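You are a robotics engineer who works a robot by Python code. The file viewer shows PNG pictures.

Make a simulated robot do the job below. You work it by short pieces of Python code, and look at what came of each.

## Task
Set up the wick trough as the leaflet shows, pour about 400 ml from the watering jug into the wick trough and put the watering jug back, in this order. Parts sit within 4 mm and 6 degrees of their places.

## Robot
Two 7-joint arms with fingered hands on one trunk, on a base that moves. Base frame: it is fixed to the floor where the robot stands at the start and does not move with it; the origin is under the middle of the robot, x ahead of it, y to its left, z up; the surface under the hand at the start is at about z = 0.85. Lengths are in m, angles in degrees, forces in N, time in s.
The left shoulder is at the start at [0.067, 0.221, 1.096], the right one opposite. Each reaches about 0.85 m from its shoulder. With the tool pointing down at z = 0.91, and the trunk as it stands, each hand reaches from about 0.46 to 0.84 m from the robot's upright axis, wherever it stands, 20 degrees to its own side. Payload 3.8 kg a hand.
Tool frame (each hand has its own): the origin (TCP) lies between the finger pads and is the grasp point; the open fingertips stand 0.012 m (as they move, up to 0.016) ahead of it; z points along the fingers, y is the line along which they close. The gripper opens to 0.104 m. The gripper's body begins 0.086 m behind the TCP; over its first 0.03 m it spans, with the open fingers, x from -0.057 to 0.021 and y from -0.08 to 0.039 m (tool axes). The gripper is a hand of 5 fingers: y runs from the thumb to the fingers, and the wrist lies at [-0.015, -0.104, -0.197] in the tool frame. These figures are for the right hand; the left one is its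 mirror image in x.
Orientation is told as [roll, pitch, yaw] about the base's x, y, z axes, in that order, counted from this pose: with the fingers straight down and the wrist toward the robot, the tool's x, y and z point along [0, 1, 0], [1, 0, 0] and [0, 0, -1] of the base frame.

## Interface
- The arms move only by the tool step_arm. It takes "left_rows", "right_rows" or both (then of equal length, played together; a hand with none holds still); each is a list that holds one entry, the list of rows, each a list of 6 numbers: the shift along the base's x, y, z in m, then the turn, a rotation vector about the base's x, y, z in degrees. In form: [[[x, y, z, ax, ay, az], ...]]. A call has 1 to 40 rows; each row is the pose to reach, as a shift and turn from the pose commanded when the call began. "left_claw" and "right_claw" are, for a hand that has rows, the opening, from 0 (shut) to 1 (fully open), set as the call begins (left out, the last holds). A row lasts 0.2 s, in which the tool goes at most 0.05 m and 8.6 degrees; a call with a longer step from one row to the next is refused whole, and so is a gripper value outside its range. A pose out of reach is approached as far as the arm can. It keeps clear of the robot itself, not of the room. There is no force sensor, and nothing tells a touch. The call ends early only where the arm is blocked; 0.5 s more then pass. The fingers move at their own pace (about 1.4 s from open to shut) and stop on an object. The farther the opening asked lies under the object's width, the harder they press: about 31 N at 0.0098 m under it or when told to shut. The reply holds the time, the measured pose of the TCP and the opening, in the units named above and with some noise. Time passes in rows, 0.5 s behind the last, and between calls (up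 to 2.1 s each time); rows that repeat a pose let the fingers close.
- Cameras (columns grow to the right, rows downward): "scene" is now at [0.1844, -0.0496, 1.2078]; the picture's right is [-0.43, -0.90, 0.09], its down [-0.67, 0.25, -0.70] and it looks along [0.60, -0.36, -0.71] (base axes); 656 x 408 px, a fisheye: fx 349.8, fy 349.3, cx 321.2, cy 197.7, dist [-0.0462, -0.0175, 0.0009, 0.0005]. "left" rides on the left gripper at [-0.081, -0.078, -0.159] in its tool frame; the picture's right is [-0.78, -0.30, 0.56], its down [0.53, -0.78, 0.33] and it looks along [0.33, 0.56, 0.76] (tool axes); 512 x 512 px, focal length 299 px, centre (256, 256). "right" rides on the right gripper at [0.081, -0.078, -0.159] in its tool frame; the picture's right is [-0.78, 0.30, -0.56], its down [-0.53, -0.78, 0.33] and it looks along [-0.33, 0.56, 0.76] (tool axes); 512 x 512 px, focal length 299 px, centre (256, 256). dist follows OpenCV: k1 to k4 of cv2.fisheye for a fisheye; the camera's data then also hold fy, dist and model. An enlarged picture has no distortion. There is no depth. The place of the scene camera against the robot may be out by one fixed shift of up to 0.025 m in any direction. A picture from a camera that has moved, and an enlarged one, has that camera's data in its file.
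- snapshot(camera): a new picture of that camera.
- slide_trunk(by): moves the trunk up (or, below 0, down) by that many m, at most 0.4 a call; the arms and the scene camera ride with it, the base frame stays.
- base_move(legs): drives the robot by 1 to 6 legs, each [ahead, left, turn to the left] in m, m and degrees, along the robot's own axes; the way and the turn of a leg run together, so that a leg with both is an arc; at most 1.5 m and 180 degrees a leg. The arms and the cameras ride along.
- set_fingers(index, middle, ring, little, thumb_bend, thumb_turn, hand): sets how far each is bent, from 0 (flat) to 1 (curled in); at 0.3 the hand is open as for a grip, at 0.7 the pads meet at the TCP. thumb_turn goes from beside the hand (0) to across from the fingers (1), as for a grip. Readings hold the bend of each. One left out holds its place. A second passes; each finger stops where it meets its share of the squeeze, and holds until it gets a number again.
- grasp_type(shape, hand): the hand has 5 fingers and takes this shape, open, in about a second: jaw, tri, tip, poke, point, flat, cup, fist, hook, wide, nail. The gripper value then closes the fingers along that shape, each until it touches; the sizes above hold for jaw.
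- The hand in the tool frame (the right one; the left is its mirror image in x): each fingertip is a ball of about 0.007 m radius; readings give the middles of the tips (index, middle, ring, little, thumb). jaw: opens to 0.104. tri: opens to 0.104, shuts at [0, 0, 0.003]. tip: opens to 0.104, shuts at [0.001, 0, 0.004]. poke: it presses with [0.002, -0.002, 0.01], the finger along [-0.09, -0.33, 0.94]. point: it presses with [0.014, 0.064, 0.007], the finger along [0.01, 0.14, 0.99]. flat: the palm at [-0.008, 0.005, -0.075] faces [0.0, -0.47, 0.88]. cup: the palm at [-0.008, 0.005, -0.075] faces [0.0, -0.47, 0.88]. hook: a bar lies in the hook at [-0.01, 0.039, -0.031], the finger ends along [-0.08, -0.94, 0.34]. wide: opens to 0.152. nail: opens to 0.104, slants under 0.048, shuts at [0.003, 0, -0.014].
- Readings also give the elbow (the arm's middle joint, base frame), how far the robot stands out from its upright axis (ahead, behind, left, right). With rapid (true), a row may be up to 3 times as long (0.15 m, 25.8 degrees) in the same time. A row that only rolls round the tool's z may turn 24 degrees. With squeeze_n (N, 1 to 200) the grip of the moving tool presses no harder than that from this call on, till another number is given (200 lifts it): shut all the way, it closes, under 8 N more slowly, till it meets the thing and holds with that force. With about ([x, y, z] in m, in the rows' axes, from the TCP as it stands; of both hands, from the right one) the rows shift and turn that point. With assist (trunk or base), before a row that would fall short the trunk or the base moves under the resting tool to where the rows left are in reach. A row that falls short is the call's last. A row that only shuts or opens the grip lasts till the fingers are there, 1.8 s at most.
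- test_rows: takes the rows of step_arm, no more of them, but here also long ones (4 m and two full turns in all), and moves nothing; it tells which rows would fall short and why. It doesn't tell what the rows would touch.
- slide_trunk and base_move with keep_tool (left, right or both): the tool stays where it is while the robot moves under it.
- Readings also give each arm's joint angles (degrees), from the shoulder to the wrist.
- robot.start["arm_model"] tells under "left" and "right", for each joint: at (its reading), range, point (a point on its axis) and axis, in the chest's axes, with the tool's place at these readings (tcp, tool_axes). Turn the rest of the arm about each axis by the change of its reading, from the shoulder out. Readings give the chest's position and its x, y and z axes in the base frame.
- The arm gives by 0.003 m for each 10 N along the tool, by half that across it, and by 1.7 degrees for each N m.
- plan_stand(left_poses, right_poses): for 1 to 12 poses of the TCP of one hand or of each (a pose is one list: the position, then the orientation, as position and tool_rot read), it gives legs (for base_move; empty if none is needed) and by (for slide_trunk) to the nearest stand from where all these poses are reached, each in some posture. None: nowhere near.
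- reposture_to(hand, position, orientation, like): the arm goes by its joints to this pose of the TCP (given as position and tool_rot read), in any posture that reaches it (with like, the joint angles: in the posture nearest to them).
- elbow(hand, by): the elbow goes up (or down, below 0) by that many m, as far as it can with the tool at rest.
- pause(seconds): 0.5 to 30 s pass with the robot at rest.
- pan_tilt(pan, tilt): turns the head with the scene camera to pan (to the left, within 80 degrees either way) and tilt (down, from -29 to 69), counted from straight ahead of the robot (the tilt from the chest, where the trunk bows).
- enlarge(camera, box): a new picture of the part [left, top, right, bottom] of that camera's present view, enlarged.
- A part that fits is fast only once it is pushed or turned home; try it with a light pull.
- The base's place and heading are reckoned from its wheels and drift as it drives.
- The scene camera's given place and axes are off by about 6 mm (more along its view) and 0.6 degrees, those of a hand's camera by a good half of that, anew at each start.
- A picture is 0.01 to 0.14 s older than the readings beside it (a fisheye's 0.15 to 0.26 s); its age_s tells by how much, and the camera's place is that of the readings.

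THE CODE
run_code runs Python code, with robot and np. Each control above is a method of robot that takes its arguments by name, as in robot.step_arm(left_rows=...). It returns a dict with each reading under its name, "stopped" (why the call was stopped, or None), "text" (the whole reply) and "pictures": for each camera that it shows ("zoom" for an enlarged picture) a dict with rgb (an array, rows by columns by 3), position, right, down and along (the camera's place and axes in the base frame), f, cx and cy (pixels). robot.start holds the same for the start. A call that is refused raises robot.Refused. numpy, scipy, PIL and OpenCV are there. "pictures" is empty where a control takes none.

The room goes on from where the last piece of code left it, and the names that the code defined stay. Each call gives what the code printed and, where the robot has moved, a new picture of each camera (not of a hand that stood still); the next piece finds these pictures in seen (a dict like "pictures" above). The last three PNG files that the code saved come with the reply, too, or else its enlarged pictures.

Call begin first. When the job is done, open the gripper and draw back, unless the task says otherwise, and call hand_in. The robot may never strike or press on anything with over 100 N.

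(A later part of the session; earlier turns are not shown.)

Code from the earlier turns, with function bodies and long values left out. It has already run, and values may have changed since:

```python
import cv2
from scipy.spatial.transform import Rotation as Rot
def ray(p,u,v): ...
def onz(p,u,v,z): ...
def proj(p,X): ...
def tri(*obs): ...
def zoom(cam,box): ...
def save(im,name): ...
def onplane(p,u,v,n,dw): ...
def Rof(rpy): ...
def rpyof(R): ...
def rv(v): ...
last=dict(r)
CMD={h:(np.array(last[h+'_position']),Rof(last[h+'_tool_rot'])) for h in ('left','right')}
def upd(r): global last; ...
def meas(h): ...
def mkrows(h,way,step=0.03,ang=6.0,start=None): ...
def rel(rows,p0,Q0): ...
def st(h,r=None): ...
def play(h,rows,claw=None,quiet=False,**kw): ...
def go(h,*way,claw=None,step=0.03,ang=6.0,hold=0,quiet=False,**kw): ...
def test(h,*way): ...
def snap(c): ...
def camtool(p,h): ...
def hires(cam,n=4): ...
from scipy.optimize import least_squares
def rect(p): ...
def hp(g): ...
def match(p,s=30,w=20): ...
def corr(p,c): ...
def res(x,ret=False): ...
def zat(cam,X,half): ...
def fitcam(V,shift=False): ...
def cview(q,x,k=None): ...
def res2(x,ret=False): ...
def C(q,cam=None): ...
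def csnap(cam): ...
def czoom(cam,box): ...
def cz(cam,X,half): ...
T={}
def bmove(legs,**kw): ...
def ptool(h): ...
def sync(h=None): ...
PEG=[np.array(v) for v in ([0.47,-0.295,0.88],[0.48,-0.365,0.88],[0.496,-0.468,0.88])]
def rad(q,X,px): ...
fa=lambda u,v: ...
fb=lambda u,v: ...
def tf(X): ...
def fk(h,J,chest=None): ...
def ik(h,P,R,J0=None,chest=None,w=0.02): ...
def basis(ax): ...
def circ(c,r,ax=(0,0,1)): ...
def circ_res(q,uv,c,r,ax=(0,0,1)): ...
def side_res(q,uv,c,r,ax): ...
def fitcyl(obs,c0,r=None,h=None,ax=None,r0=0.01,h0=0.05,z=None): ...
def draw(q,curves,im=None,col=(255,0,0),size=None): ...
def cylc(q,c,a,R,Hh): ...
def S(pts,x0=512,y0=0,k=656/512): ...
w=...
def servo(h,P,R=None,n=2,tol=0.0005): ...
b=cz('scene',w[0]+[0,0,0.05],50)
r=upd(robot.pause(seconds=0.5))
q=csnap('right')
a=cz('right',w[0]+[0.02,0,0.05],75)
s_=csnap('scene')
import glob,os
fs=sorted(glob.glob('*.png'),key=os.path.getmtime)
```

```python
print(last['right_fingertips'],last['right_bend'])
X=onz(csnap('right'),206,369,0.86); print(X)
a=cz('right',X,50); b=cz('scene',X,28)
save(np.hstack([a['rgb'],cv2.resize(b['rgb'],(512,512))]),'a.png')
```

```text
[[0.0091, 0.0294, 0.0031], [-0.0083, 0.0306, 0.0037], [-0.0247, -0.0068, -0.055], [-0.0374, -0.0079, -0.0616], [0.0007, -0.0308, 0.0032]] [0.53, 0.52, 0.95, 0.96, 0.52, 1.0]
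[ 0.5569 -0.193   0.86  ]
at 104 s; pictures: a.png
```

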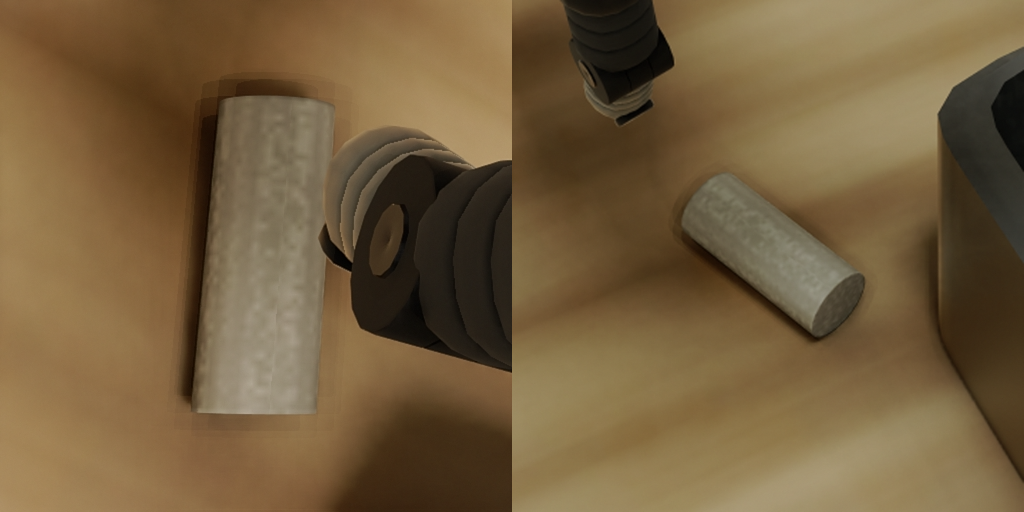

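```python
def fitlying(obs,c0,az0,r=0.011):
    def un(x): return x[:3],np.array([np.cos(x[3]),np.sin(x[3]),0]),x[4]
    def f(x):
        c,ax,Hh=un(x); o=[]
        for q,kind,pts in obs:
            for uv in pts:
                if kind=='side': o.append(side_res(q,uv,c,r,ax))
                else:
                    cc=circ(c+ax*Hh*(0.5 if kind=='top' else -0.5),r,ax); o_,d=ray(q,*uv); o.append(np.linalg.norm(np.cross(cc-o_,d),axis=1).min())
        return np.r_[np.array(o)*1000,(c[2]-0.8605)*500]
    s=least_squares(f,np.r_[c0,np.radians(az0),0.053]); print(s.x[:3],np.degrees(s.x[3]),s.x[4],s.fun.round(1)); return un(s.x)
c,ax,Hh=fitlying([(a,'side',[(216,130),(196,380),(332,130),(320,380)]),(a,'top',[(255,414)]),(a,'bot',[(270,96)]),
  (b,'side',S([(700,240),(790,315),(750,186),(840,256)])),(b,'top',S([(864,285),(812,328),(828,293),(848,318)])),(b,'bot',S([(697,188)]))],[0.557,-0.193,0.86],230)
LYC,LYA=c,ax
def seqik(h,seq,J=None,n=4):
    J=J if J is not None else last[h+'_joint angles']; prev=None
    for P,R in seq:
        R=Rof(R) if np.shape(R)==(3,) else R
        if prev is not None:
            for p_,Q_ in mkrows(h,[(P,R)],0.06,15,start=prev): J,e,m=ik(h,p_,Q_,J)
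        else: J,e,m=ik(h,P,R,J)
        prev=(np.array(P,float),R); print(np.round(P,3),rpyof(R).round(),J.round(),e,m,'elb',fk(h,J)[2][3].round(2))
    return J
def lean(yaw,th): return Rof([0,0,yaw])@rv([0,th,0])
for th in (45,-45): print(th,lean(0,th)[:,2])
for yaw in (-40,-70):
    print(yaw); seqik('left',[CMD['left'],([0.557,-0.193,1.0],[0,0,-40]),([0.557,-0.193,0.867],[0,0,-40]),([0.56,-0.14,0.867],[0,0,yaw]),([0.56,-0.14,0.865],lean(yaw,45)),([0.56,-0.14,0.885],lean(yaw,-45))])
```

```text
[ 0.5579 -0.1935  0.8604] 210.16155492478492 0.05309151362633917 [ 0.3 -0.2 -0.5  0.1  0.1  0.1 -0.7  0.1 -0.  -0.3  0.3  0.1  0.1  0.3  0.1 -0. ]
45 [ 0.      0.7071 -0.7071]
-45 [ 0.     -0.7071 -0.7071]
-40
[0.599 0.3   1.158] [ 0.  0. -0.] [  69.   80.  -40.  105. -101.   81. -159.] 0.0 13.4 elb [0.21 0.41 1.21]
[ 0.557 -0.193  1.   ] [  0.   0. -40.] [  70.   20.  -70.  107. -133.   77. -141.] 0.0 31.4 elb [0.41 0.19 1.12]
[ 0.557 -0.193  0.867] [  0.   0. -40.] [  61.   21.  -81.  100. -144.   62. -139.] 0.0 19.6 elb [0.38 0.2  1.07]
[ 0.56  -0.14   0.867] [  0.   0. -40.] [  60.   30.  -80.  106. -142.   60. -142.] 0.0 22.3 elb [0.37 0.24 1.08]
[ 0.56  -0.14   0.865] [ 45.   0. -40.] [  98.   -3. -129.  101. -147.   81. -108.] 0.0 17.1 elb [0.43 0.08 1.22]
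[ 0.56  -0.14   0.885] [-45.   0. -40.] [  46.   33.  -58.   90.  -90.   49. -172.] 6.5 0.0 elb [0.33 0.26 1.04]
-70
[0.599 0.3   1.158] [ 0.  0. -0.] [  69.   80.  -40.  105. -101.   81. -159.] 0.0 13.4 elb [0.21 0.41 1.21]
[ 0.557 -0.193  1.   ] [  0.   0. -40.] [  70.   20.  -70.  107. -133.   77. -141.] 0.0 31.4 elb [0.41 0.19 1.12]
[ 0.557 -0.193  0.867] [  0.   0. -40.] [  61.   21.  -81.  100. -144.   62. -139.] 0.0 19.6 elb [0.38 0.2  1.07]
[ 0.56  -0.14   0.867] [  0.   0. -70.] [ 105.   21. -130.   98.  -90.   16. -172.] 3.6 0.0 elb [0.42 0.2  1.26]
[ 0.56  -0.14   0.865] [ 45.   0. -70.] [ 117.   -9. -147.  112. -164.   55.  -93.] 6.0 0.0 elb [0.41 0.06 1.31]
[ 0.56  -0.14   0.885] [-45.   0. -70.] [  57.   27.  -66.   85.  -90.   64. -172.] 71.9 0.0 elb [0.37 0.23 1.07]
at 104 s; pictures: none, as the robot has not moved
```

```python
J=seqik('right',[CMD['right'],([0.558,-0.193,1.02],[0,0,120]),([0.558,-0.193,0.867],[0,0,120])])
for yaw in (100,80,60):
    print(yaw); seqik('right',[([0.558,-0.193,0.867],[0,0,120]),([0.56,-0.14,0.867],[0,0,yaw]),([0.56,-0.14,0.865],lean(yaw,-45)),([0.56,-0.14,0.885],lean(yaw,45))],J)
test('right',([0.558,-0.193,1.02],[0,0,120]),([0.558,-0.193,0.867],[0,0,120]));
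```

```text
[ 0.567 -0.154  0.981] [-0.  0. 10.] [ 63.  40. -66. 122.  38. -87.  61.] 0.0 22.0 elb [ 0.36 -0.49  1.11]
[ 0.558 -0.193  1.02 ] [  0.   0. 120.] [ 70.  37. -57.  89. 106. -95. -69.] 0.0 19.9 elb [ 0.38 -0.48  1.13]
[ 0.558 -0.193  0.867] [  0.   0. 120.] [ 58.  35. -63.  82.  97. -84. -82.] 0.0 31.4 elb [ 0.36 -0.47  1.08]
100
[ 0.558 -0.193  0.867] [  0.   0. 120.] [ 58.  35. -63.  82.  97. -84. -82.] 0.0 31.4 elb [ 0.36 -0.47  1.08]
[ 0.56  -0.14   0.867] [  0.   0. 100.] [ 55.  34. -63.  89.  89. -70. -58.] 0.0 44.9 elb [ 0.35 -0.46  1.07]
[ 0.56  -0.14   0.865] [-45.   0. 100.] [ 34.  50. -60. 117.  48. -32. -57.] 0.0 26.9 elb [ 0.26 -0.53  1.05]
[ 0.56  -0.14   0.885] [ 45.   0. 100.] [  73.   -4.  -73.   11.  111. -108.  -69.] 3.4 7.3 elb [ 0.42 -0.27  1.12]
80
[ 0.558 -0.193  0.867] [  0.   0. 120.] [ 58.  35. -63.  82.  97. -84. -82.] 0.0 31.4 elb [ 0.36 -0.47  1.08]
[ 0.56  -0.14   0.867] [ 0.  0. 80.] [ 51.  39. -62.  99.  78. -61. -34.] 0.0 45.2 elb [ 0.33 -0.48  1.07]
[ 0.56  -0.14   0.865] [-45.   0.  80.] [ 31.  45. -62. 121.  11. -45. -17.] 0.0 22.5 elb [ 0.26 -0.51  1.03]
[ 0.56  -0.14   0.885] [45.  0. 80.] [ 57.  16. -51.  50. 101. -95. -41.] 0.0 19.9 elb [ 0.38 -0.38  1.06]
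60
[ 0.558 -0.193  0.867] [  0.   0. 120.] [ 58.  35. -63.  82.  97. -84. -82.] 0.0 31.4 elb [ 0.36 -0.47  1.08]
[ 0.56  -0.14   0.867] [ 0.  0. 60.] [ 46.  41. -60. 107.  59. -58.  -6.] 0.0 37.1 elb [ 0.31 -0.49  1.06]
[ 0.56  -0.14   0.865] [-45.  -0.  60.] [ 37.  38. -72. 120.  -7. -66.   8.] 0.0 23.8 elb [ 0.29 -0.48  1.02]
[ 0.56  -0.14   0.885] [45.  0. 60.] [ 45.  27. -45.  72. 100. -79. -23.] 0.0 36.0 elb [ 0.34 -0.44  1.03]
every row is in reach
right fingertips at the last pose, as now bent (base frame): [[0.534, -0.171, 0.863], [0.548, -0.162, 0.863], [0.582, -0.186, 0.922], [0.593, -0.181, 0.929], [0.572, -0.219, 0.864]]
at 104 s; pictures: scene
```

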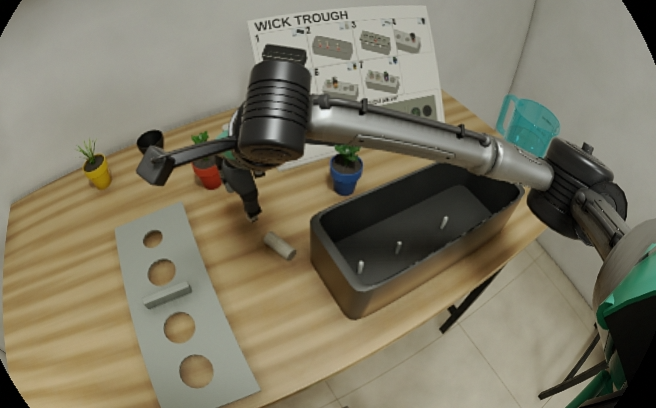

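```python
def servo(h,P,R=None,n=2,tol=0.0005,lim=0.004):
    for i in range(n):
        p,Q=ptool(h); e=np.array(P)-p
        Rt=None if R is None else (Rof(R) if np.shape(R)==(3,) else R)
        er=np.zeros(3) if R is None else Rot.from_matrix(Rt@Q.T).as_rotvec(degrees=True)
        if np.linalg.norm(e)>lim or np.linalg.norm(er)>1.2: print('large error, not corrected',e,er); break
        if np.linalg.norm(e)<tol and np.linalg.norm(er)<0.3: break
        go(h,(CMD[h][0]+e,rv(er)@CMD[h][1]),hold=1,quiet=True)
    p,Q=ptool(h); print(h,'ptool',p,rpyof(Q),'cmd',CMD[h][0]); return p,Q
def perr(h):
    p,Q=ptool(h); return (p-CMD[h][0])*1000, Rot.from_matrix(Q@CMD[h][1].T).as_rotvec(degrees=True)
def creep(h,P,d=0.006,lim=2.0,verbose=True):
    """short steps; stops where the tool stays behind its aim"""
    e0,r0=perr(h); p0=CMD[h][0]; P=np.array(P,float); n=max(1,int(np.ceil(np.linalg.norm(P-p0)/d-1e-6)))
    for i in range(1,n+1):
        go(h,(p0+(P-p0)*i/n,None),hold=1,quiet=True); e,r_=perr(h)
        if verbose: print('  ',CMD[h][0],'de',(e-e0).round(1),'dr',(r_-r0).round(2),'w',last[h+'_width'])
        if np.linalg.norm(e-e0)>lim or np.linalg.norm(r_-r0)>0.8: print('contact'); return False
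    return True
def view(X,curves=lambda q:[],hh=64,hs=36,cs=('right','scene'),name='a.png',sz=600):
    qs=[cz(c,X,hs if c=='scene' else hh) for c in cs]
    save(np.hstack([draw(q,curves(q),cv2.resize(q['rgb'],(sz,sz))) for q in qs]),name); return qs
go('right',([0.558,-0.193,1.02],[0,0,120]),quiet=True)
upd(robot.grasp_type(shape='tip',hand='right'))
go('right',([0.558,-0.1935,0.94],None),claw=0.42,step=0.015,hold=3)
print(last['right_fingertips'])
servo('right',[0.558,-0.1935,0.94],[0,0,120])
creep('right',[*CMD['right'][0][:2],0.905],0.012)
wl=(LYC-LYA*0.0265,LYA,0.011,0.053)
a,b=view(LYC,lambda q:cylc(q,*wl))
```

```text
right pos [0.5571, -0.1917, 0.9403] rot [0.0, -0.3, 119.9] w 0.0423 err mm [-0.9  1.8  0.3] J [64.0, 37.8, -61.7, 88.0, 102.2, -88.0, -75.3] elb [0.3644, -0.474, 1.1078] stop None t 111.8
[[0.0001, 0.0286, 0.0038], [-0.0092, -0.0036, -0.047], [-0.0247, -0.0068, -0.055], [-0.0368, -0.0074, -0.0618], [-0.0007, -0.0294, 0.0023]]
large error, not corrected [ 0.0029 -0.0029 -0.0002] [-0.1611  0.0369 -0.0529]
right ptool [ 0.5551 -0.1906  0.9402] [ -0.1125  -0.121  120.053 ] cmd [ 0.558  -0.1935  0.94  ]
   [ 0.558  -0.1935  0.9283] de [ 0.3 -1.2 -1.2] dr [-0.06  0.06  0.  ] w 0.043
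   [ 0.558  -0.1935  0.9167] de [ 0.4 -1.2  0.1] dr [-0.07  0.18 -0.09] w 0.043
   [ 0.558  -0.1935  0.905 ] de [ 2.  -1.2 -0.9] dr [ 0.02  0.21 -0.08] w 0.043
contact
at 114 s; pictures: scene, right, a.png
```

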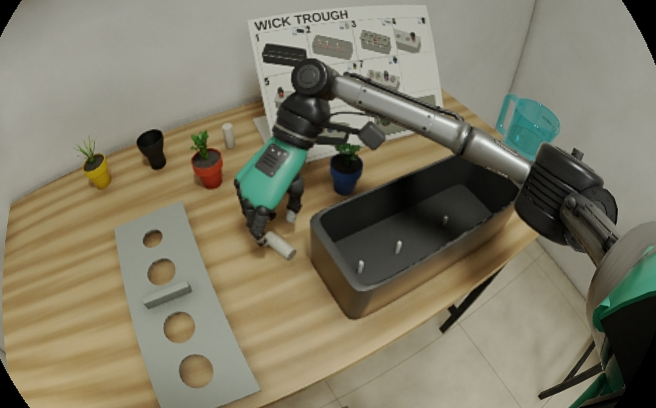

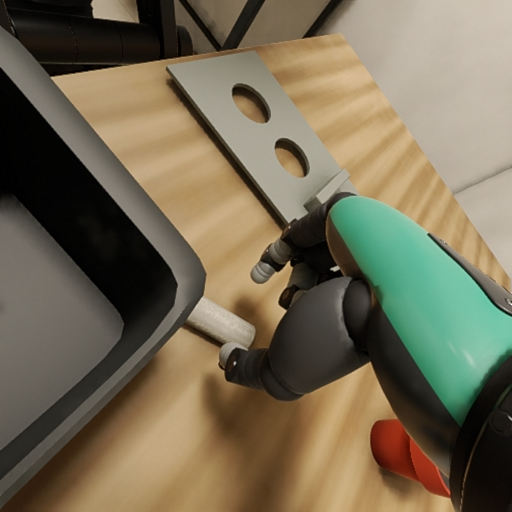

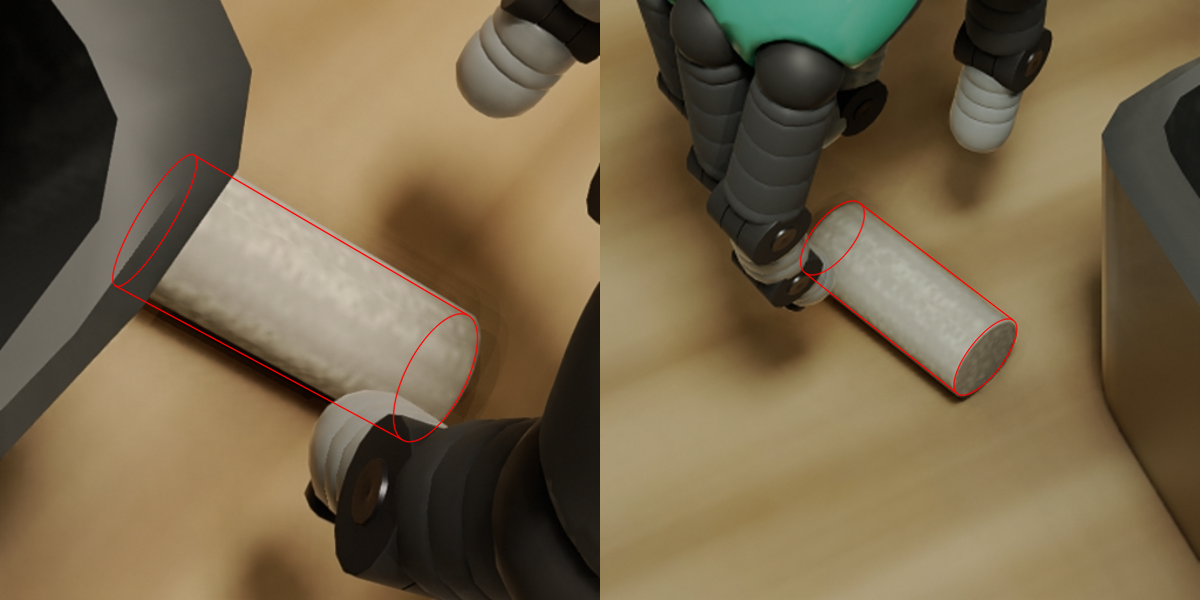

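```python
ERR={'left':[],'right':[]}
_play=play
def play(h,rows,claw=None,quiet=False,**kw):
    r=_play(h,rows,claw,quiet,**kw)
    p=r['pictures'].get(h)
    e=meas(h)[0]-CMD[h][0]
    if p is not None:
        A_=np.stack([p['right'],p['down'],p['along']],1); R=A_@T[h][1].T
        e2=p['position']-R@T[h][0]-CMD[h][0]; ERR[h].append(np.r_[e,e2,Rot.from_matrix(R@CMD[h][1].T).as_rotvec(degrees=True)])
    return r
def sync(h=None):
    for k_ in ([h] if h else ['left','right']):
        p,Q=ptool(k_); CMD[k_]=((p+meas(k_)[0])/2,Q); ERR[k_]=[]
def recal(h,n=12):
    E=np.array(ERR[h][-n:]); m=np.median(E,0); print(len(E),'median',(m[:6]*1000).round(1),m[6:].round(2),'sd',(E.std(0)[:6]*1000).round(1))
    d=(m[:3]+m[3:6])/2; CMD[h]=(CMD[h][0]+d,rv(m[6:])@CMD[h][1]); ERR[h]=[e-np.r_[d,d,m[6:]] for e in ERR[h]]
def lerr(h): e=ERR[h][-1]; return (e[:3]+e[3:6])*500,e[6:]
def creep(h,P,d=0.006,lim=2.5,verbose=True,rl=0.8):
    p0=CMD[h][0]; P=np.array(P,float); n=max(1,int(np.ceil(np.linalg.norm(P-p0)/d-1e-6)))
    for i in range(1,n+1):
        go(h,(p0+(P-p0)*i/n,None),hold=1,quiet=True); e,r_=lerr(h)
        if verbose: print('  ',CMD[h][0],'de',e.round(1),'dr',r_.round(2),'w',last[h+'_width'])
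        if np.linalg.norm(e)>lim or np.linalg.norm(r_)>rl: print('contact?'); return False
    return True
for z_ in (0.903,0.9,0.897,0.894,0.891,0.888): go('right',([0.558,-0.1935,z_],None),hold=1,quiet=True)
print(np.array(ERR['right'])*([1000]*6+[1]*3))
recal('right')
go('right',([0.558,-0.1935,0.885],[0,0,120]),quiet=True)
ok=creep('right',[0.558,-0.1935,0.866],0.005)
a,b=view(LYC,lambda q:cylc(q,*wl))
```

```text
Traceback (most recent call last):
  File "code33", line 27, in <module>
    print(np.array(ERR['right'])*([1000]*6+[1]*3))
          ~~~~~~~~~~~~~~~~~~~~~~^^~~~~~~~~~~~~~~~
ValueError: operands could not be broadcast together with shapes (0,) (9,)
at 117 s; pictures: scene, right
```

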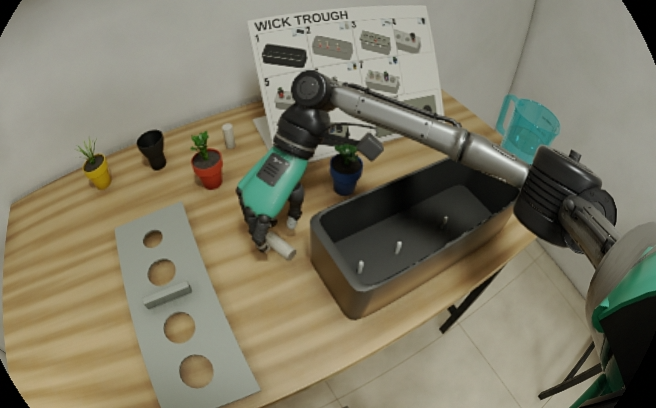

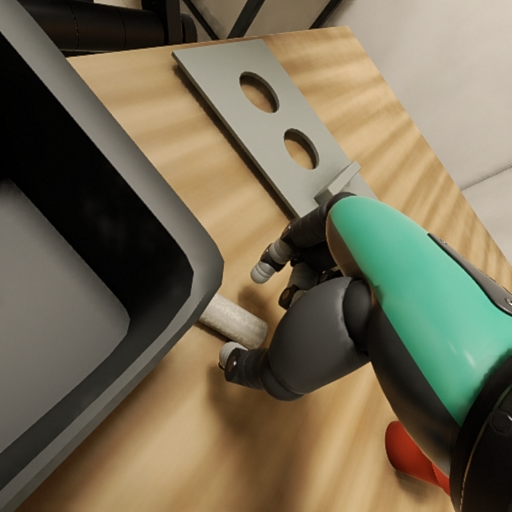

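```python
def play(h,rows,claw=None,quiet=False,**kw):
    r=_play(h,rows,claw,quiet,**kw)
    p,R=ptool(h)
    ERR[h].append(np.r_[meas(h)[0]-CMD[h][0],p-CMD[h][0],Rot.from_matrix(R@CMD[h][1].T).as_rotvec(degrees=True)])
    return r
for z_ in (0.891,0.894,0.897,0.894,0.891,0.888): go('right',([0.558,-0.1935,z_],None),hold=1,quiet=True)
print(np.array(ERR['right'])*([1000]*6+[1]*3))
recal('right')
go('right',([0.558,-0.1935,0.885],[0,0,120]),quiet=True)
ok=creep('right',[0.558,-0.1935,0.866],0.005)
a,b=view(LYC,lambda q:cylc(q,*wl))
```

```text
[[-1.2     0.3     0.5    -1.3317  0.8732  0.6507  0.0446  0.0274  0.034 ]
 [-1.4     1.1     0.5    -1.1647  2.4197  0.3153  0.1205 -0.0071  0.101 ]
 [-1.4    -0.3    -0.9    -1.241   1.7844  0.1345  0.1257 -0.0243  0.0092]
 [-1.5     0.3    -0.2    -2.2794  1.8276 -0.5711  0.0909  0.0471  0.0824]
 [-2.      1.3    -1.1    -1.8154  2.7038 -0.6832  0.0601  0.1455  0.0112]
 [-1.4     1.2    -0.3    -1.583   0.7127 -0.6015  0.0981  0.1293  0.0178]]
6 median [-1.4  0.7 -0.2 -1.5  1.8 -0.2] [0.09 0.04 0.03] sd [0.2 0.6 0.6 0.4 0.7 0.5]
   [ 0.558  -0.1935  0.8802] de [-0.9  0.7 -0. ] dr [ 0.08  0.05 -0.01] w 0.0431
   [ 0.558  -0.1935  0.8755] de [-1.3  0.5  0.4] dr [ 0.1  -0.02  0.02] w 0.0431
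   [ 0.558  -0.1935  0.8708] de [ 0.2 -0.3 -0. ] dr [0.1  0.03 0.03] w 0.0431
   [ 0.558  -0.1935  0.866 ] de [ 0.3 -0.1  0.3] dr [0.14 0.02 0.04] w 0.0431
at 123 s; pictures: scene, right, a.png
```

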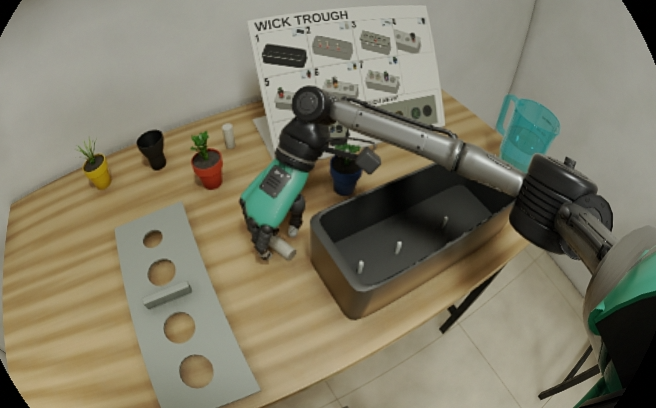

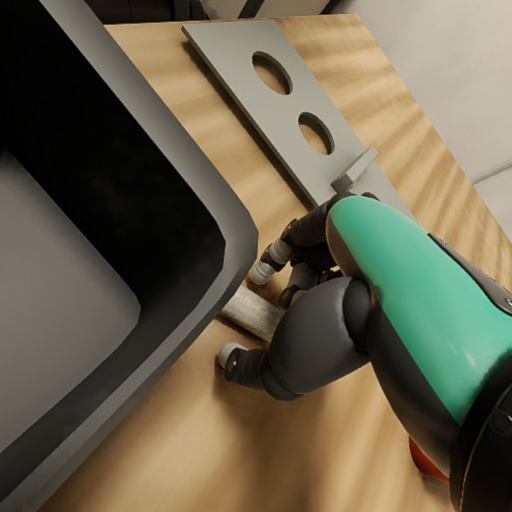

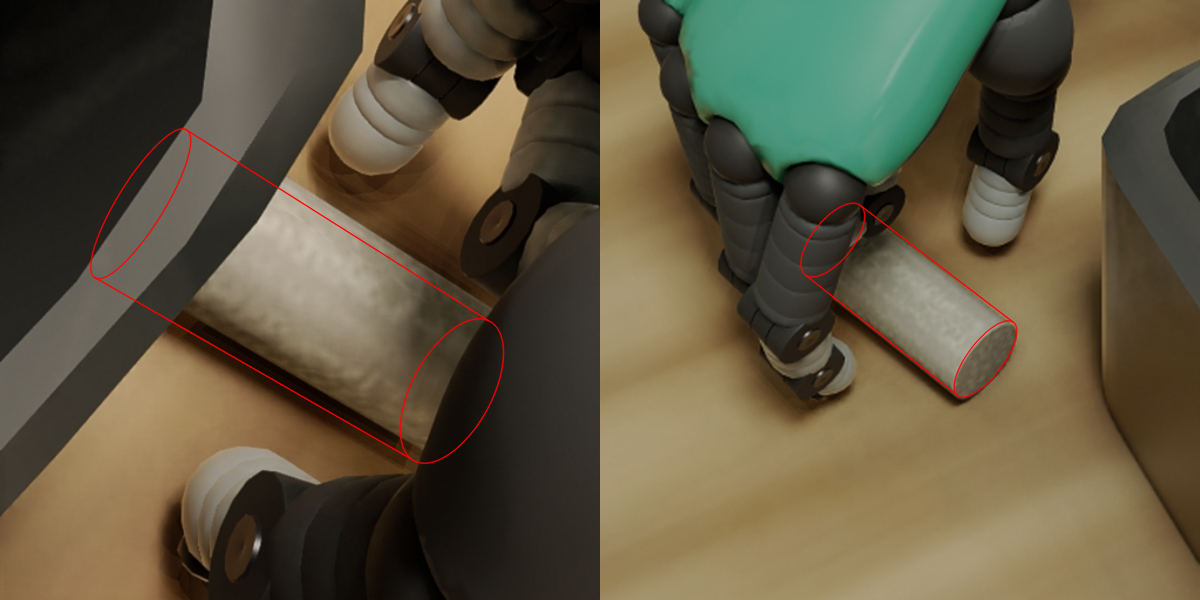

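```python
go('right',(None,None),claw=0.0,hold=7,squeeze_n=8)
print(last['right_fingertips'])
go('right',([0.558,-0.1935,0.876],None,0.005),([0.56,-0.17,0.90],None,0.012),hold=1)
a,b=view(CMD['right'][0])
```

```text
right pos [0.5583, -0.1949, 0.8669] rot [0.0, -0.2, 120.0] w 0.0153 err mm [ 0.3 -1.4  0.9] J [58.9, 35.8, -64.9, 81.9, 98.9, -82.7, -82.6] elb [0.3614, -0.4697, 1.0829] stop None t 126.4
[[0.001, 0.0125, 0.0037], [-0.0097, -0.0021, -0.0576], [-0.0255, -0.0053, -0.0647], [-0.0372, -0.0058, -0.0698], [-0.0001, -0.0187, 0.0029]]
right pos [0.5604, -0.1712, 0.9015] rot [0.0, -0.2, 120.0] w 0.0152 err mm [ 0.4 -1.2  1.5] J [61.7, 33.6, -64.0, 83.6, 99.1, -84.6, -77.5] elb [0.3665, -0.4574, 1.0947] stop None t 127.8
at 128 s; pictures: scene, right, a.png
```

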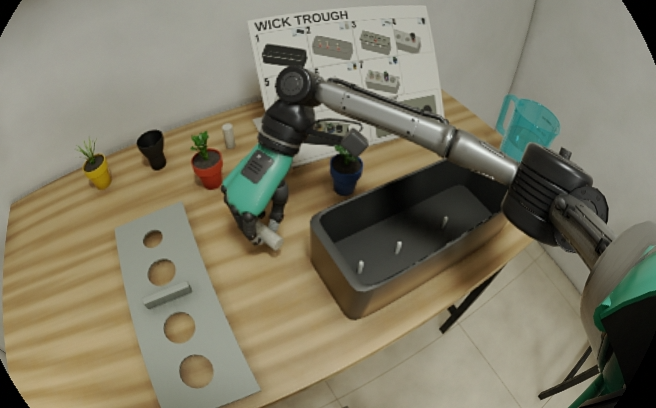

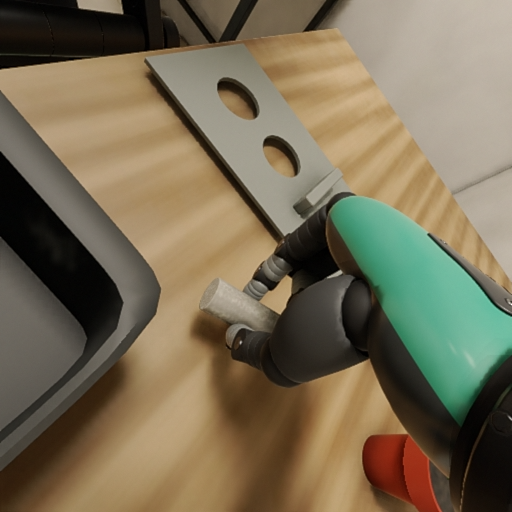

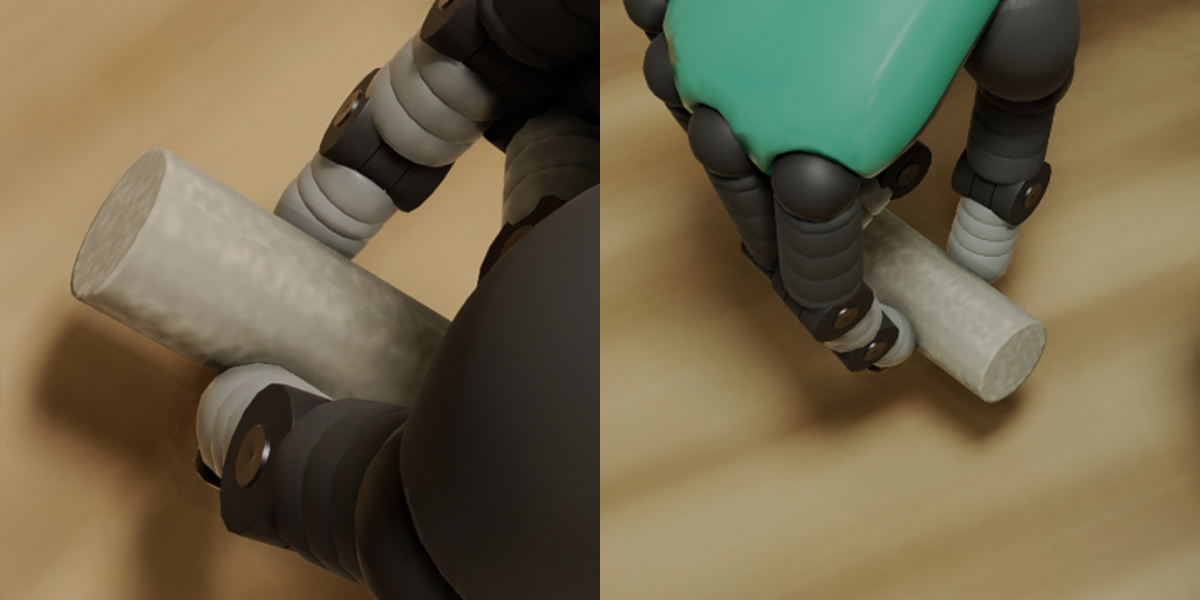

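```python
go('right',([0.56,-0.135,0.90],[0,0,75]),quiet=True)
go('right',([0.56,-0.135,0.872],None),step=0.01,quiet=True)
creep('right',[0.56,-0.135,0.8655],0.003)
go('right',(None,None),claw=0.36,hold=6)
Rw=Rof([0,0,75]); cw=np.array([0.56,-0.135,0.8605])+Rw@[0.0,-0.002,0]
wl=(cw-Rw[:,0]*0.0265,Rw[:,0],0.011,0.053)
a,b=view(cw,lambda q:cylc(q,*wl))
test('right',(cw+[0,0,0.006],lean(75,-42)));
```

```text
[ 0.56   -0.135   0.8698] de [ 0.6  0.7 -0. ] dr [-0.05  0.15  0.13] w 0.0152
   [ 0.56   -0.135   0.8677] de [0.2 0.8 0.3] dr [-0.04  0.13  0.21] w 0.0152
   [ 0.56   -0.135   0.8655] de [ 0.9  1.5 -0.1] dr [0.01 0.06 0.16] w 0.0152
right pos [0.56, -0.1341, 0.8653] rot [0.1, 0.0, 75.0] w 0.0391 err mm [ 0.   0.9 -0.2] J [53.7, 40.5, -66.6, 100.8, 75.3, -56.5, -25.7] elb [0.3337, -0.4868, 1.0722] stop None t 135.0
every row is in reach
right fingertips at the last pose, as now bent (base frame): [[0.569, -0.112, 0.863], [0.534, -0.135, 0.908], [0.539, -0.139, 0.925], [0.543, -0.141, 0.937], [0.554, -0.164, 0.864]]
at 135 s; pictures: scene, right, a.png
```

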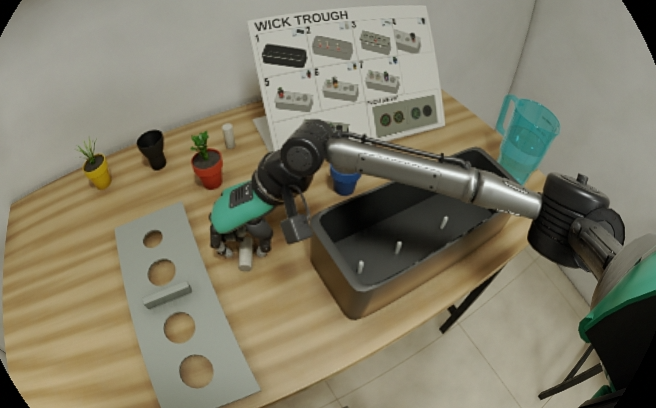

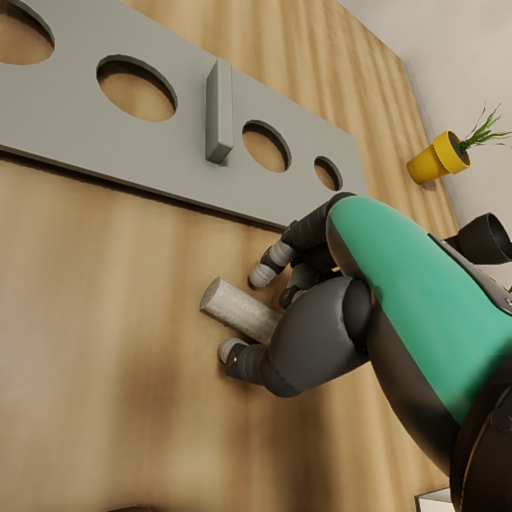

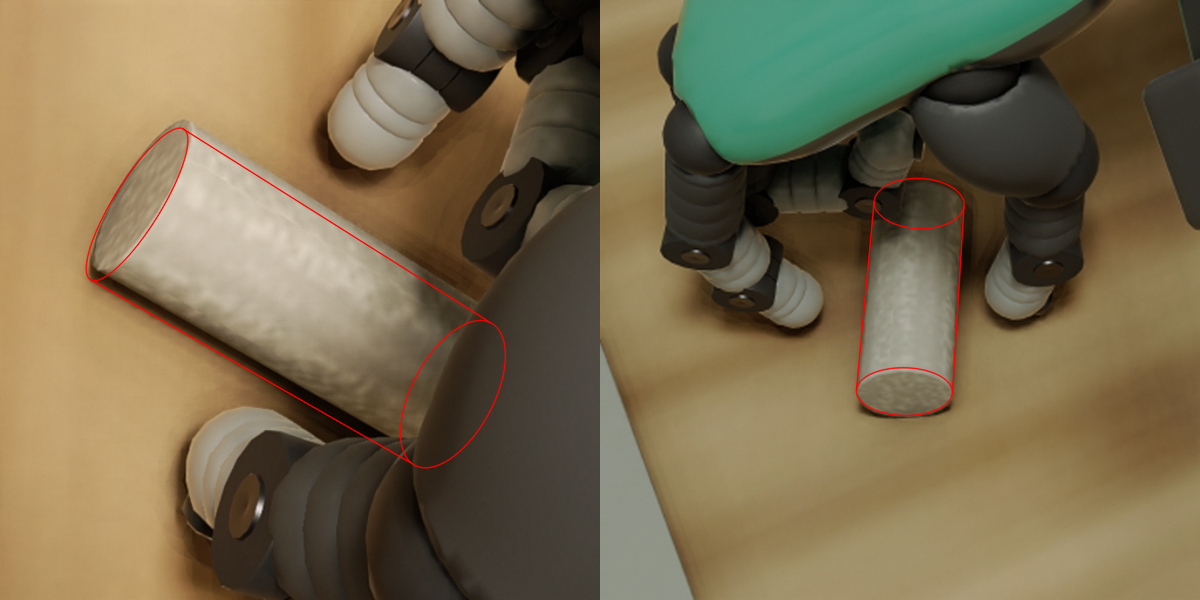

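```python
for th in (-20,-32,-42):
    Rl=lean(75,th); P=cw+Rw@[0.007,0.002,0]-Rl[:,2]*0.0035+[0,0,0.0018]
    go('right',(P,Rl),hold=1,ang=4,quiet=True); e,r_=lerr('right'); print(th,e.round(1),r_.round(2),last['right_elbow'])
    if np.linalg.norm(e)>3 or np.linalg.norm(r_)>0.8: break
a,b=view(cw,lambda q:cylc(q,*wl))
```

```text
-20 [ 0.7 -0.5 -0.2] [-0.03  0.01 -0.03] [0.3166, -0.5077, 1.0739]
-32 [0.1 0.4 0.1] [0.18 0.09 0.02] [0.2965, -0.5093, 1.0578]
-42 [ 0.5 -1.  -0.2] [ 0.    0.07 -0.14] [0.2851, -0.507, 1.0447]
at 139 s; pictures: scene, right, a.png
```

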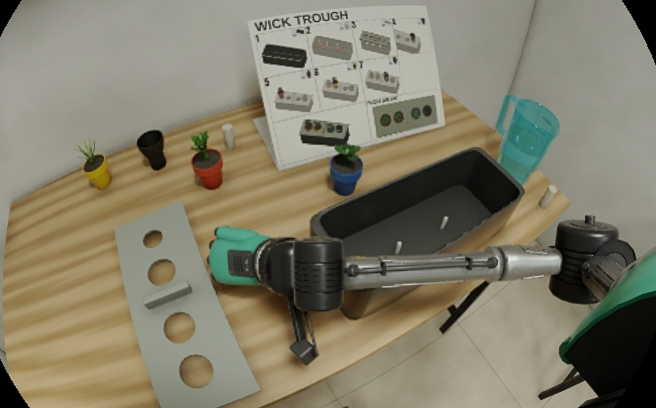

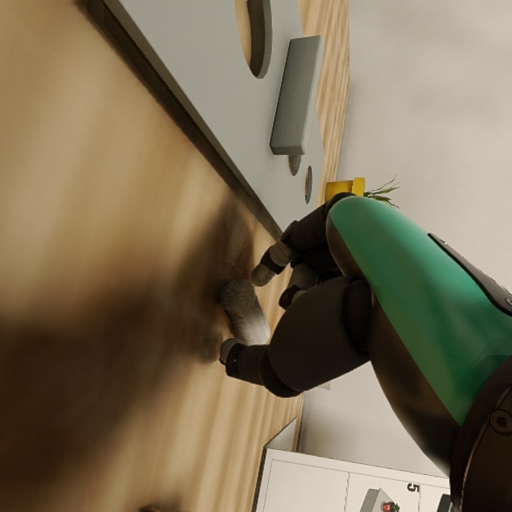

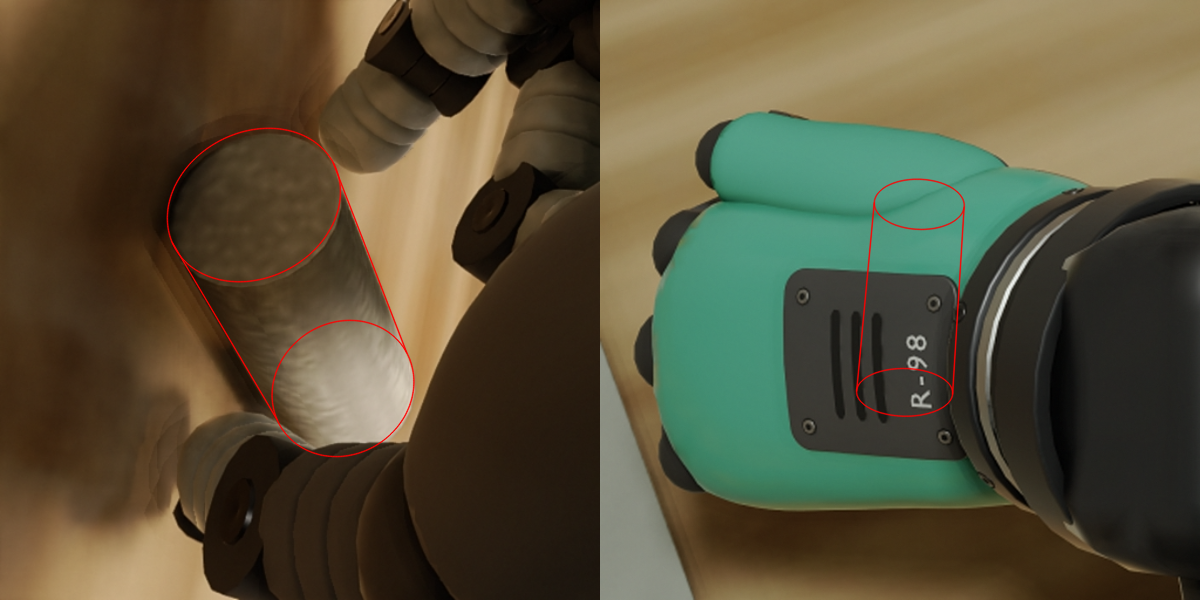

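```python
go('right',(None,None),claw=0.0,hold=7,squeeze_n=8)
P=CMD['right'][0]
# wick in tool frame
def totool(h,c,ax): P,Q=CMD[h]; return Q.T@(c-P),Q.T@ax
def tobase(h,c,ax): P,Q=CMD[h]; return P+Q@c,Q@ax
WT=totool('right',wl[0],wl[1]); print(WT)
go('right',(P+[0,0,0.01],None,0.005),([0.56,-0.125,0.93],None,0.015),quiet=True)
go('right',([0.55,-0.125,0.93],lean(60,48)),ang=5,hold=2)
wl=(*tobase('right',*WT),0.011,0.053); print(wl)
a,b=view(CMD['right'][0],lambda q:cylc(q,*wl))
```

```text
right pos [0.551, -0.1334, 0.8643] rot [-41.9, -0.1, 74.9] w 0.0204 err mm [ 0.  -0.8 -0.6] J [40.3, 45.2, -72.6, 122.6, 7.1, -50.6, -2.8] elb [0.2851, -0.507, 1.0447] stop None t 141.7
(array([-0.0237, -0.002 ,  0.0273]), array([ 0.7431,  0.    , -0.6691]))
right pos [0.5492, -0.1248, 0.9308] rot [48.0, -0.1, 60.0] w 0.0204 err mm [-0.8  0.2  0.8] J [51.0, 31.9, -52.2, 78.1, 108.9, -75.6, -16.2] elb [0.3443, -0.4527, 1.0546] stop None t 147.7
(array([ 0.5452, -0.1245,  0.8942]), array([0., 0., 1.]), 0.011, 0.053)
at 148 s; pictures: scene, right, a.png
```

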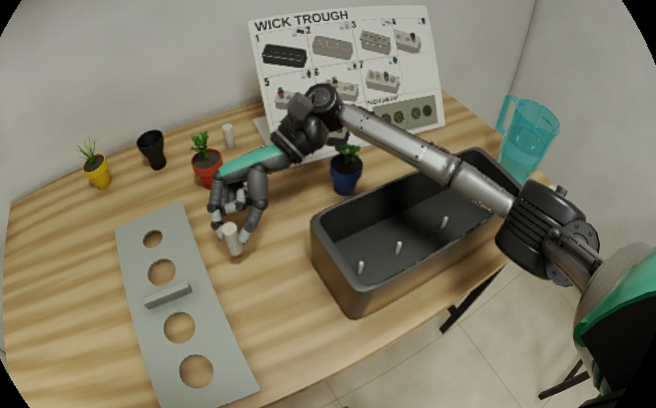

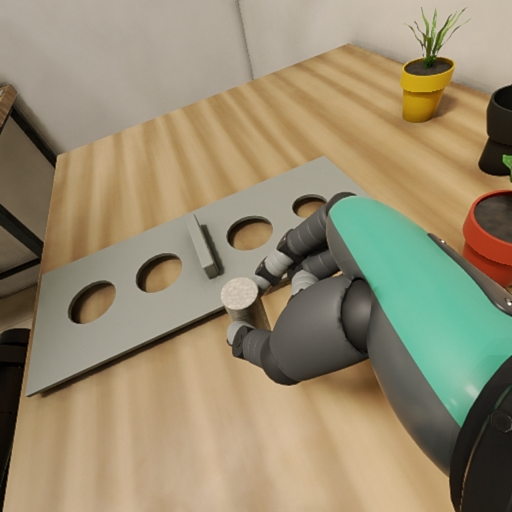

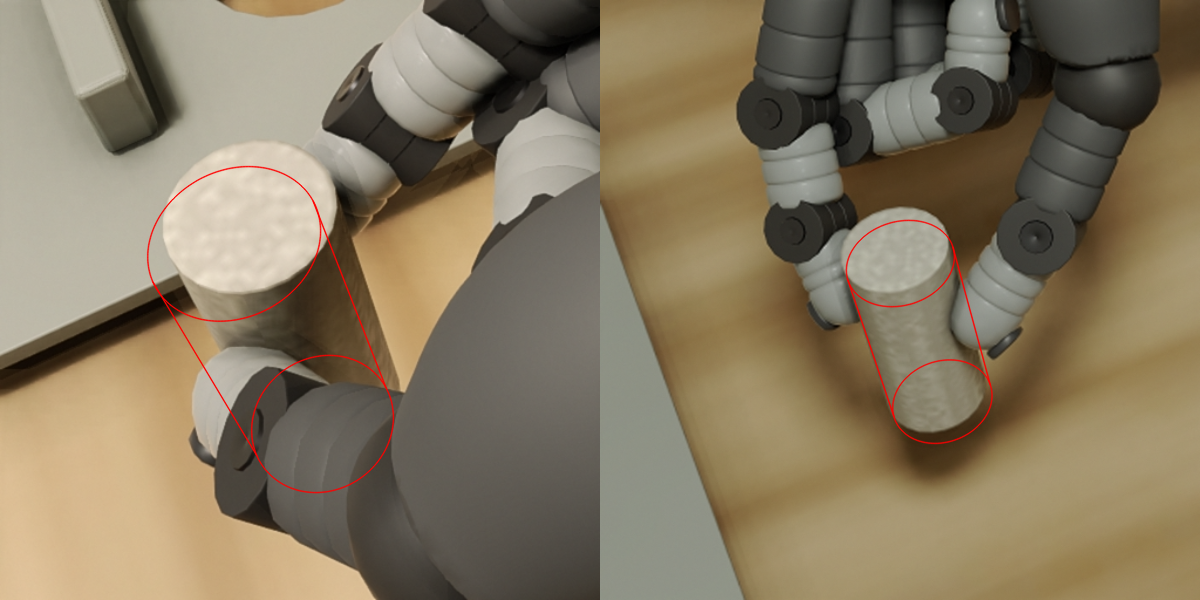

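```python
def PA(pts,sz=600): return [(u*512/sz,v*512/sz) for u,v in pts]
def PB(pts,sz=600): return [((u-sz)*656/sz,v*656/sz) for u,v in pts]
w=fitcyl([(a,'top',PA([(163,228),(336,200),(265,141),(230,294),(190,167),(310,260)])),(a,'side',PA([(210,331),(370,300),(392,360)])),
 (b,'top',PB([(902,207),(950,243),(893,292),(843,255)])),(b,'side',PB([(875,365),(968,300),(983,365)])),(b,'bot',PB([(932,432),(905,424),(970,418)]))],wl[0],r=0.011,h=0.053)
WT=totool('right',w[0],w[1]); print(WT)
```

```text
bottom [ 0.5471 -0.1243  0.8967] top [ 0.5477 -0.1238  0.9497] tilt deg [0.6269 0.5498] r 0.011 h 0.053 rms mm 0.47
(array([-0.0228, -0.0008,  0.0244]), array([ 0.7399,  0.0138, -0.6725]))
at 148 s; pictures: none, as the robot has not moved
```

```python
dz=0.8495-0.8967
go('right',([0.55,-0.135,0.93+dz+0.01],None),step=0.012,quiet=True)
creep('right',[0.55,-0.135,0.93+dz-0.0005],0.003)
go('right',(None,None),claw=0.45,hold=7)
wl=(*tobase('right',*WT),0.011,0.053)
a,b=view(CMD['right'][0],lambda q:cylc(q,*wl))
```

```text
[ 0.55   -0.135   0.8902] de [-0.8  0.3 -0.3] dr [ 0.01 -0.16  0.12] w 0.0204
   [ 0.55   -0.135   0.8876] de [-0.6  0.9 -0.7] dr [ 0.01 -0.12 -0.05] w 0.0204
   [ 0.55   -0.135   0.8849] de [-1.5  0.  -0.4] dr [-0.05 -0.03  0.02] w 0.0204
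   [ 0.55   -0.135   0.8823] de [-0.9  0.2  1.5] dr [-0.01 -0.07 -0.01] w 0.0206
right pos [0.5502, -0.1356, 0.8829] rot [47.9, 0.0, 60.0] w 0.0472 err mm [ 0.2 -0.6  0.6] J [47.9, 30.3, -52.4, 72.4, 108.0, -75.0, -23.1] elb [0.3388, -0.4455, 1.0425] stop None t 153.8
at 154 s; pictures: scene, right, a.png
```

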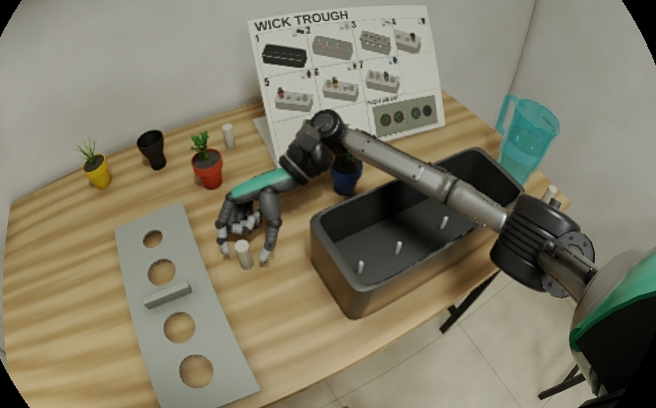

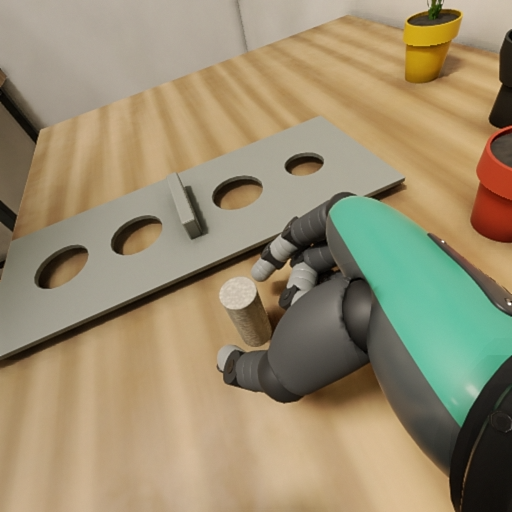

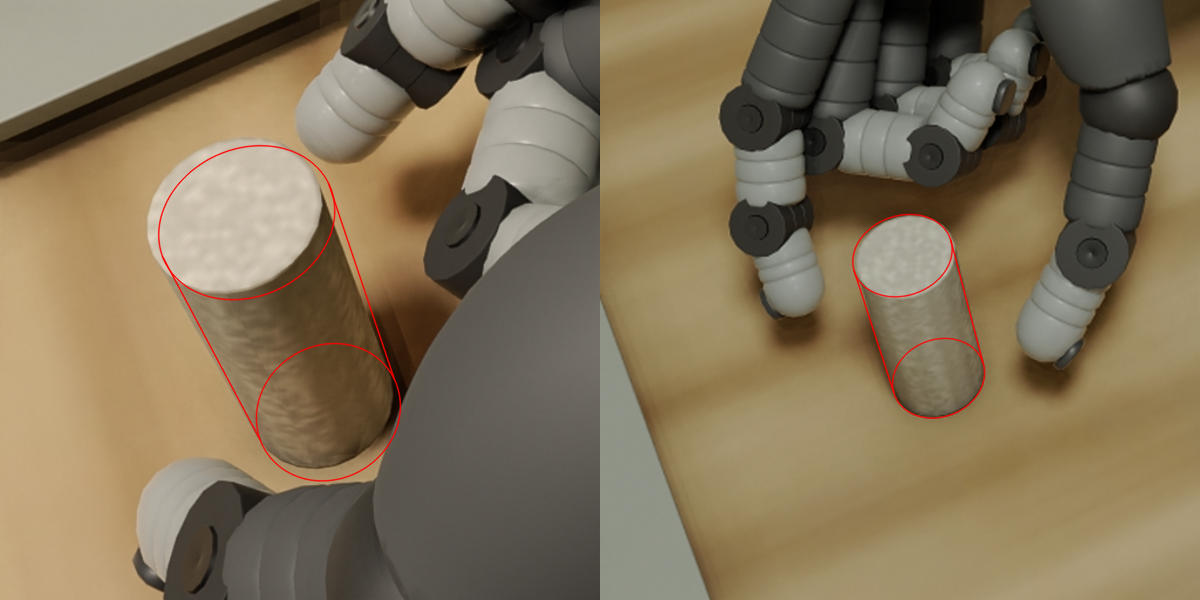

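```python
P=CMD['right'][0]; Rl=CMD['right'][1]
go('right',(P-Rl[:,2]*0.02+[0,0,0.02],None,0.01),(P-Rl[:,2]*0.02+[0,0,0.08],None),([0.5465,-0.1345,0.98],[0,0,60]),quiet=True)
upd(robot.grasp_type(shape='tri',hand='right'))
go('right',([0.5465,-0.1345,0.925],None),claw=0.5,step=0.012,hold=3)
wl=(np.array([0.5465,-0.1345,0.8495]),np.array([0,0,1.]),0.011,0.053)
a,b=view(wl[0]+[0,0,0.04],lambda q:cylc(q,*wl))
```

```text
right pos [0.5454, -0.1337, 0.9242] rot [0.0, 0.1, 59.8] w 0.0519 err mm [-1.1  0.8 -0.8] J [55.3, 44.7, -63.4, 114.6, 63.4, -61.5, 2.3] elb [0.3292, -0.5098, 1.0853] stop None t 160.0
at 160 s; pictures: scene, right, a.png
```

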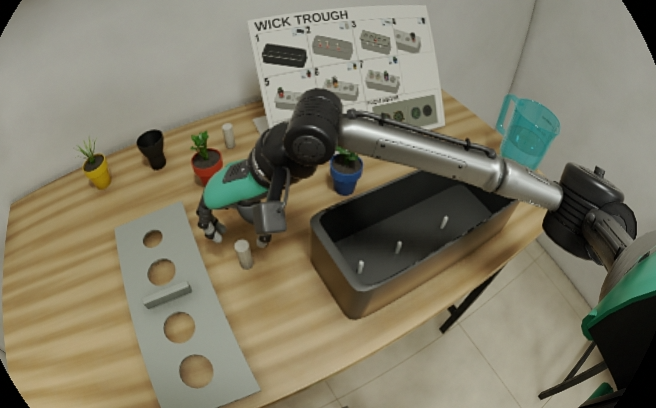

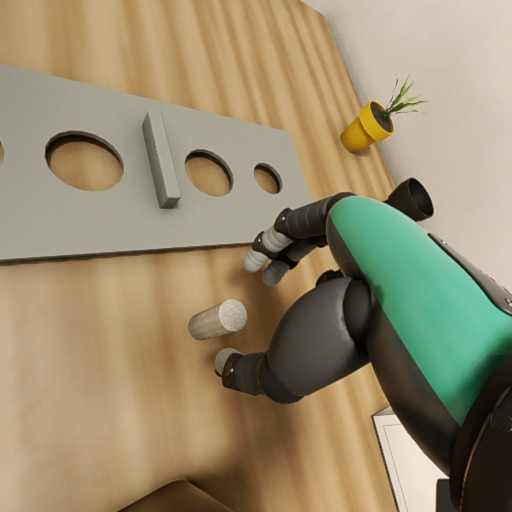

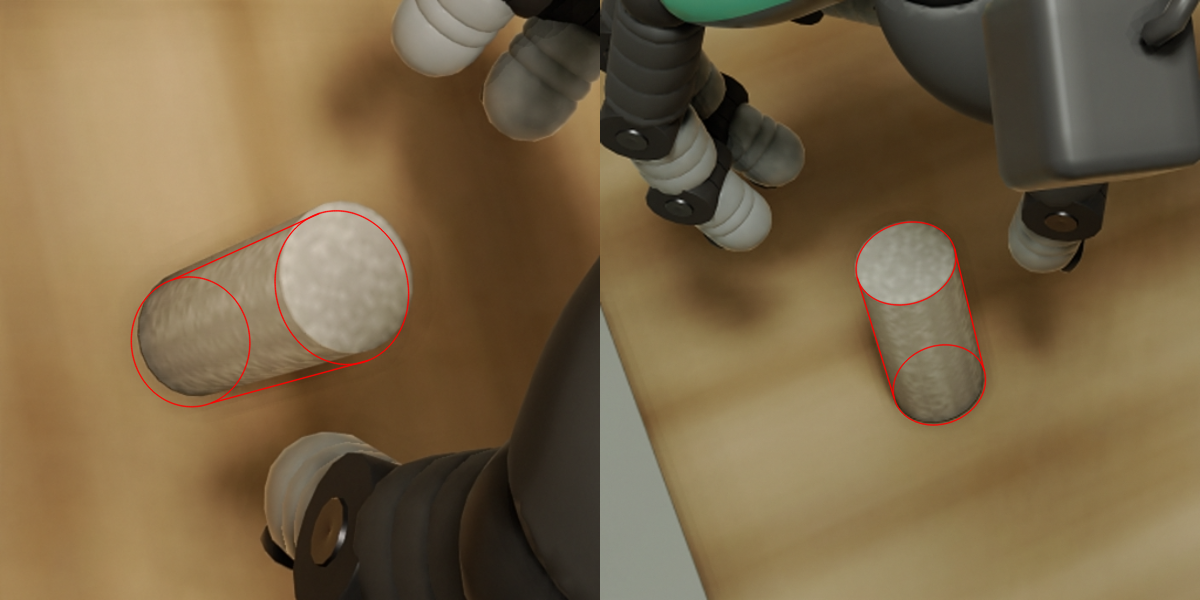

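```python
Rg=CMD['right'][1]; G=np.array([0.5465,-0.1345,0.892])+Rg@[0.0005,0.001,0]
creep('right',G,0.007)
a,b=view(wl[0]+[0,0,0.04],lambda q:cylc(q,*wl))
```

```text
[ 0.5465 -0.1343  0.9184] de [-0.9  0.5  1.6] dr [-0.1   0.18 -0.32] w 0.0519
   [ 0.5465 -0.1341  0.9118] de [0.5 0.6 1. ] dr [-0.08  0.18 -0.21] w 0.0519
   [ 0.5465 -0.1338  0.9052] de [-0.5 -0.3  0.1] dr [-0.12  0.07 -0.24] w 0.0519
   [ 0.5466 -0.1336  0.8986] de [ 0.6 -0.6  0.2] dr [-0.13  0.12 -0.26] w 0.0519
   [ 0.5466 -0.1334  0.892 ] de [ 0.9  0.1 -0.1] dr [-0.12  0.21 -0.25] w 0.0519
at 163 s; pictures: scene, right, a.png
```

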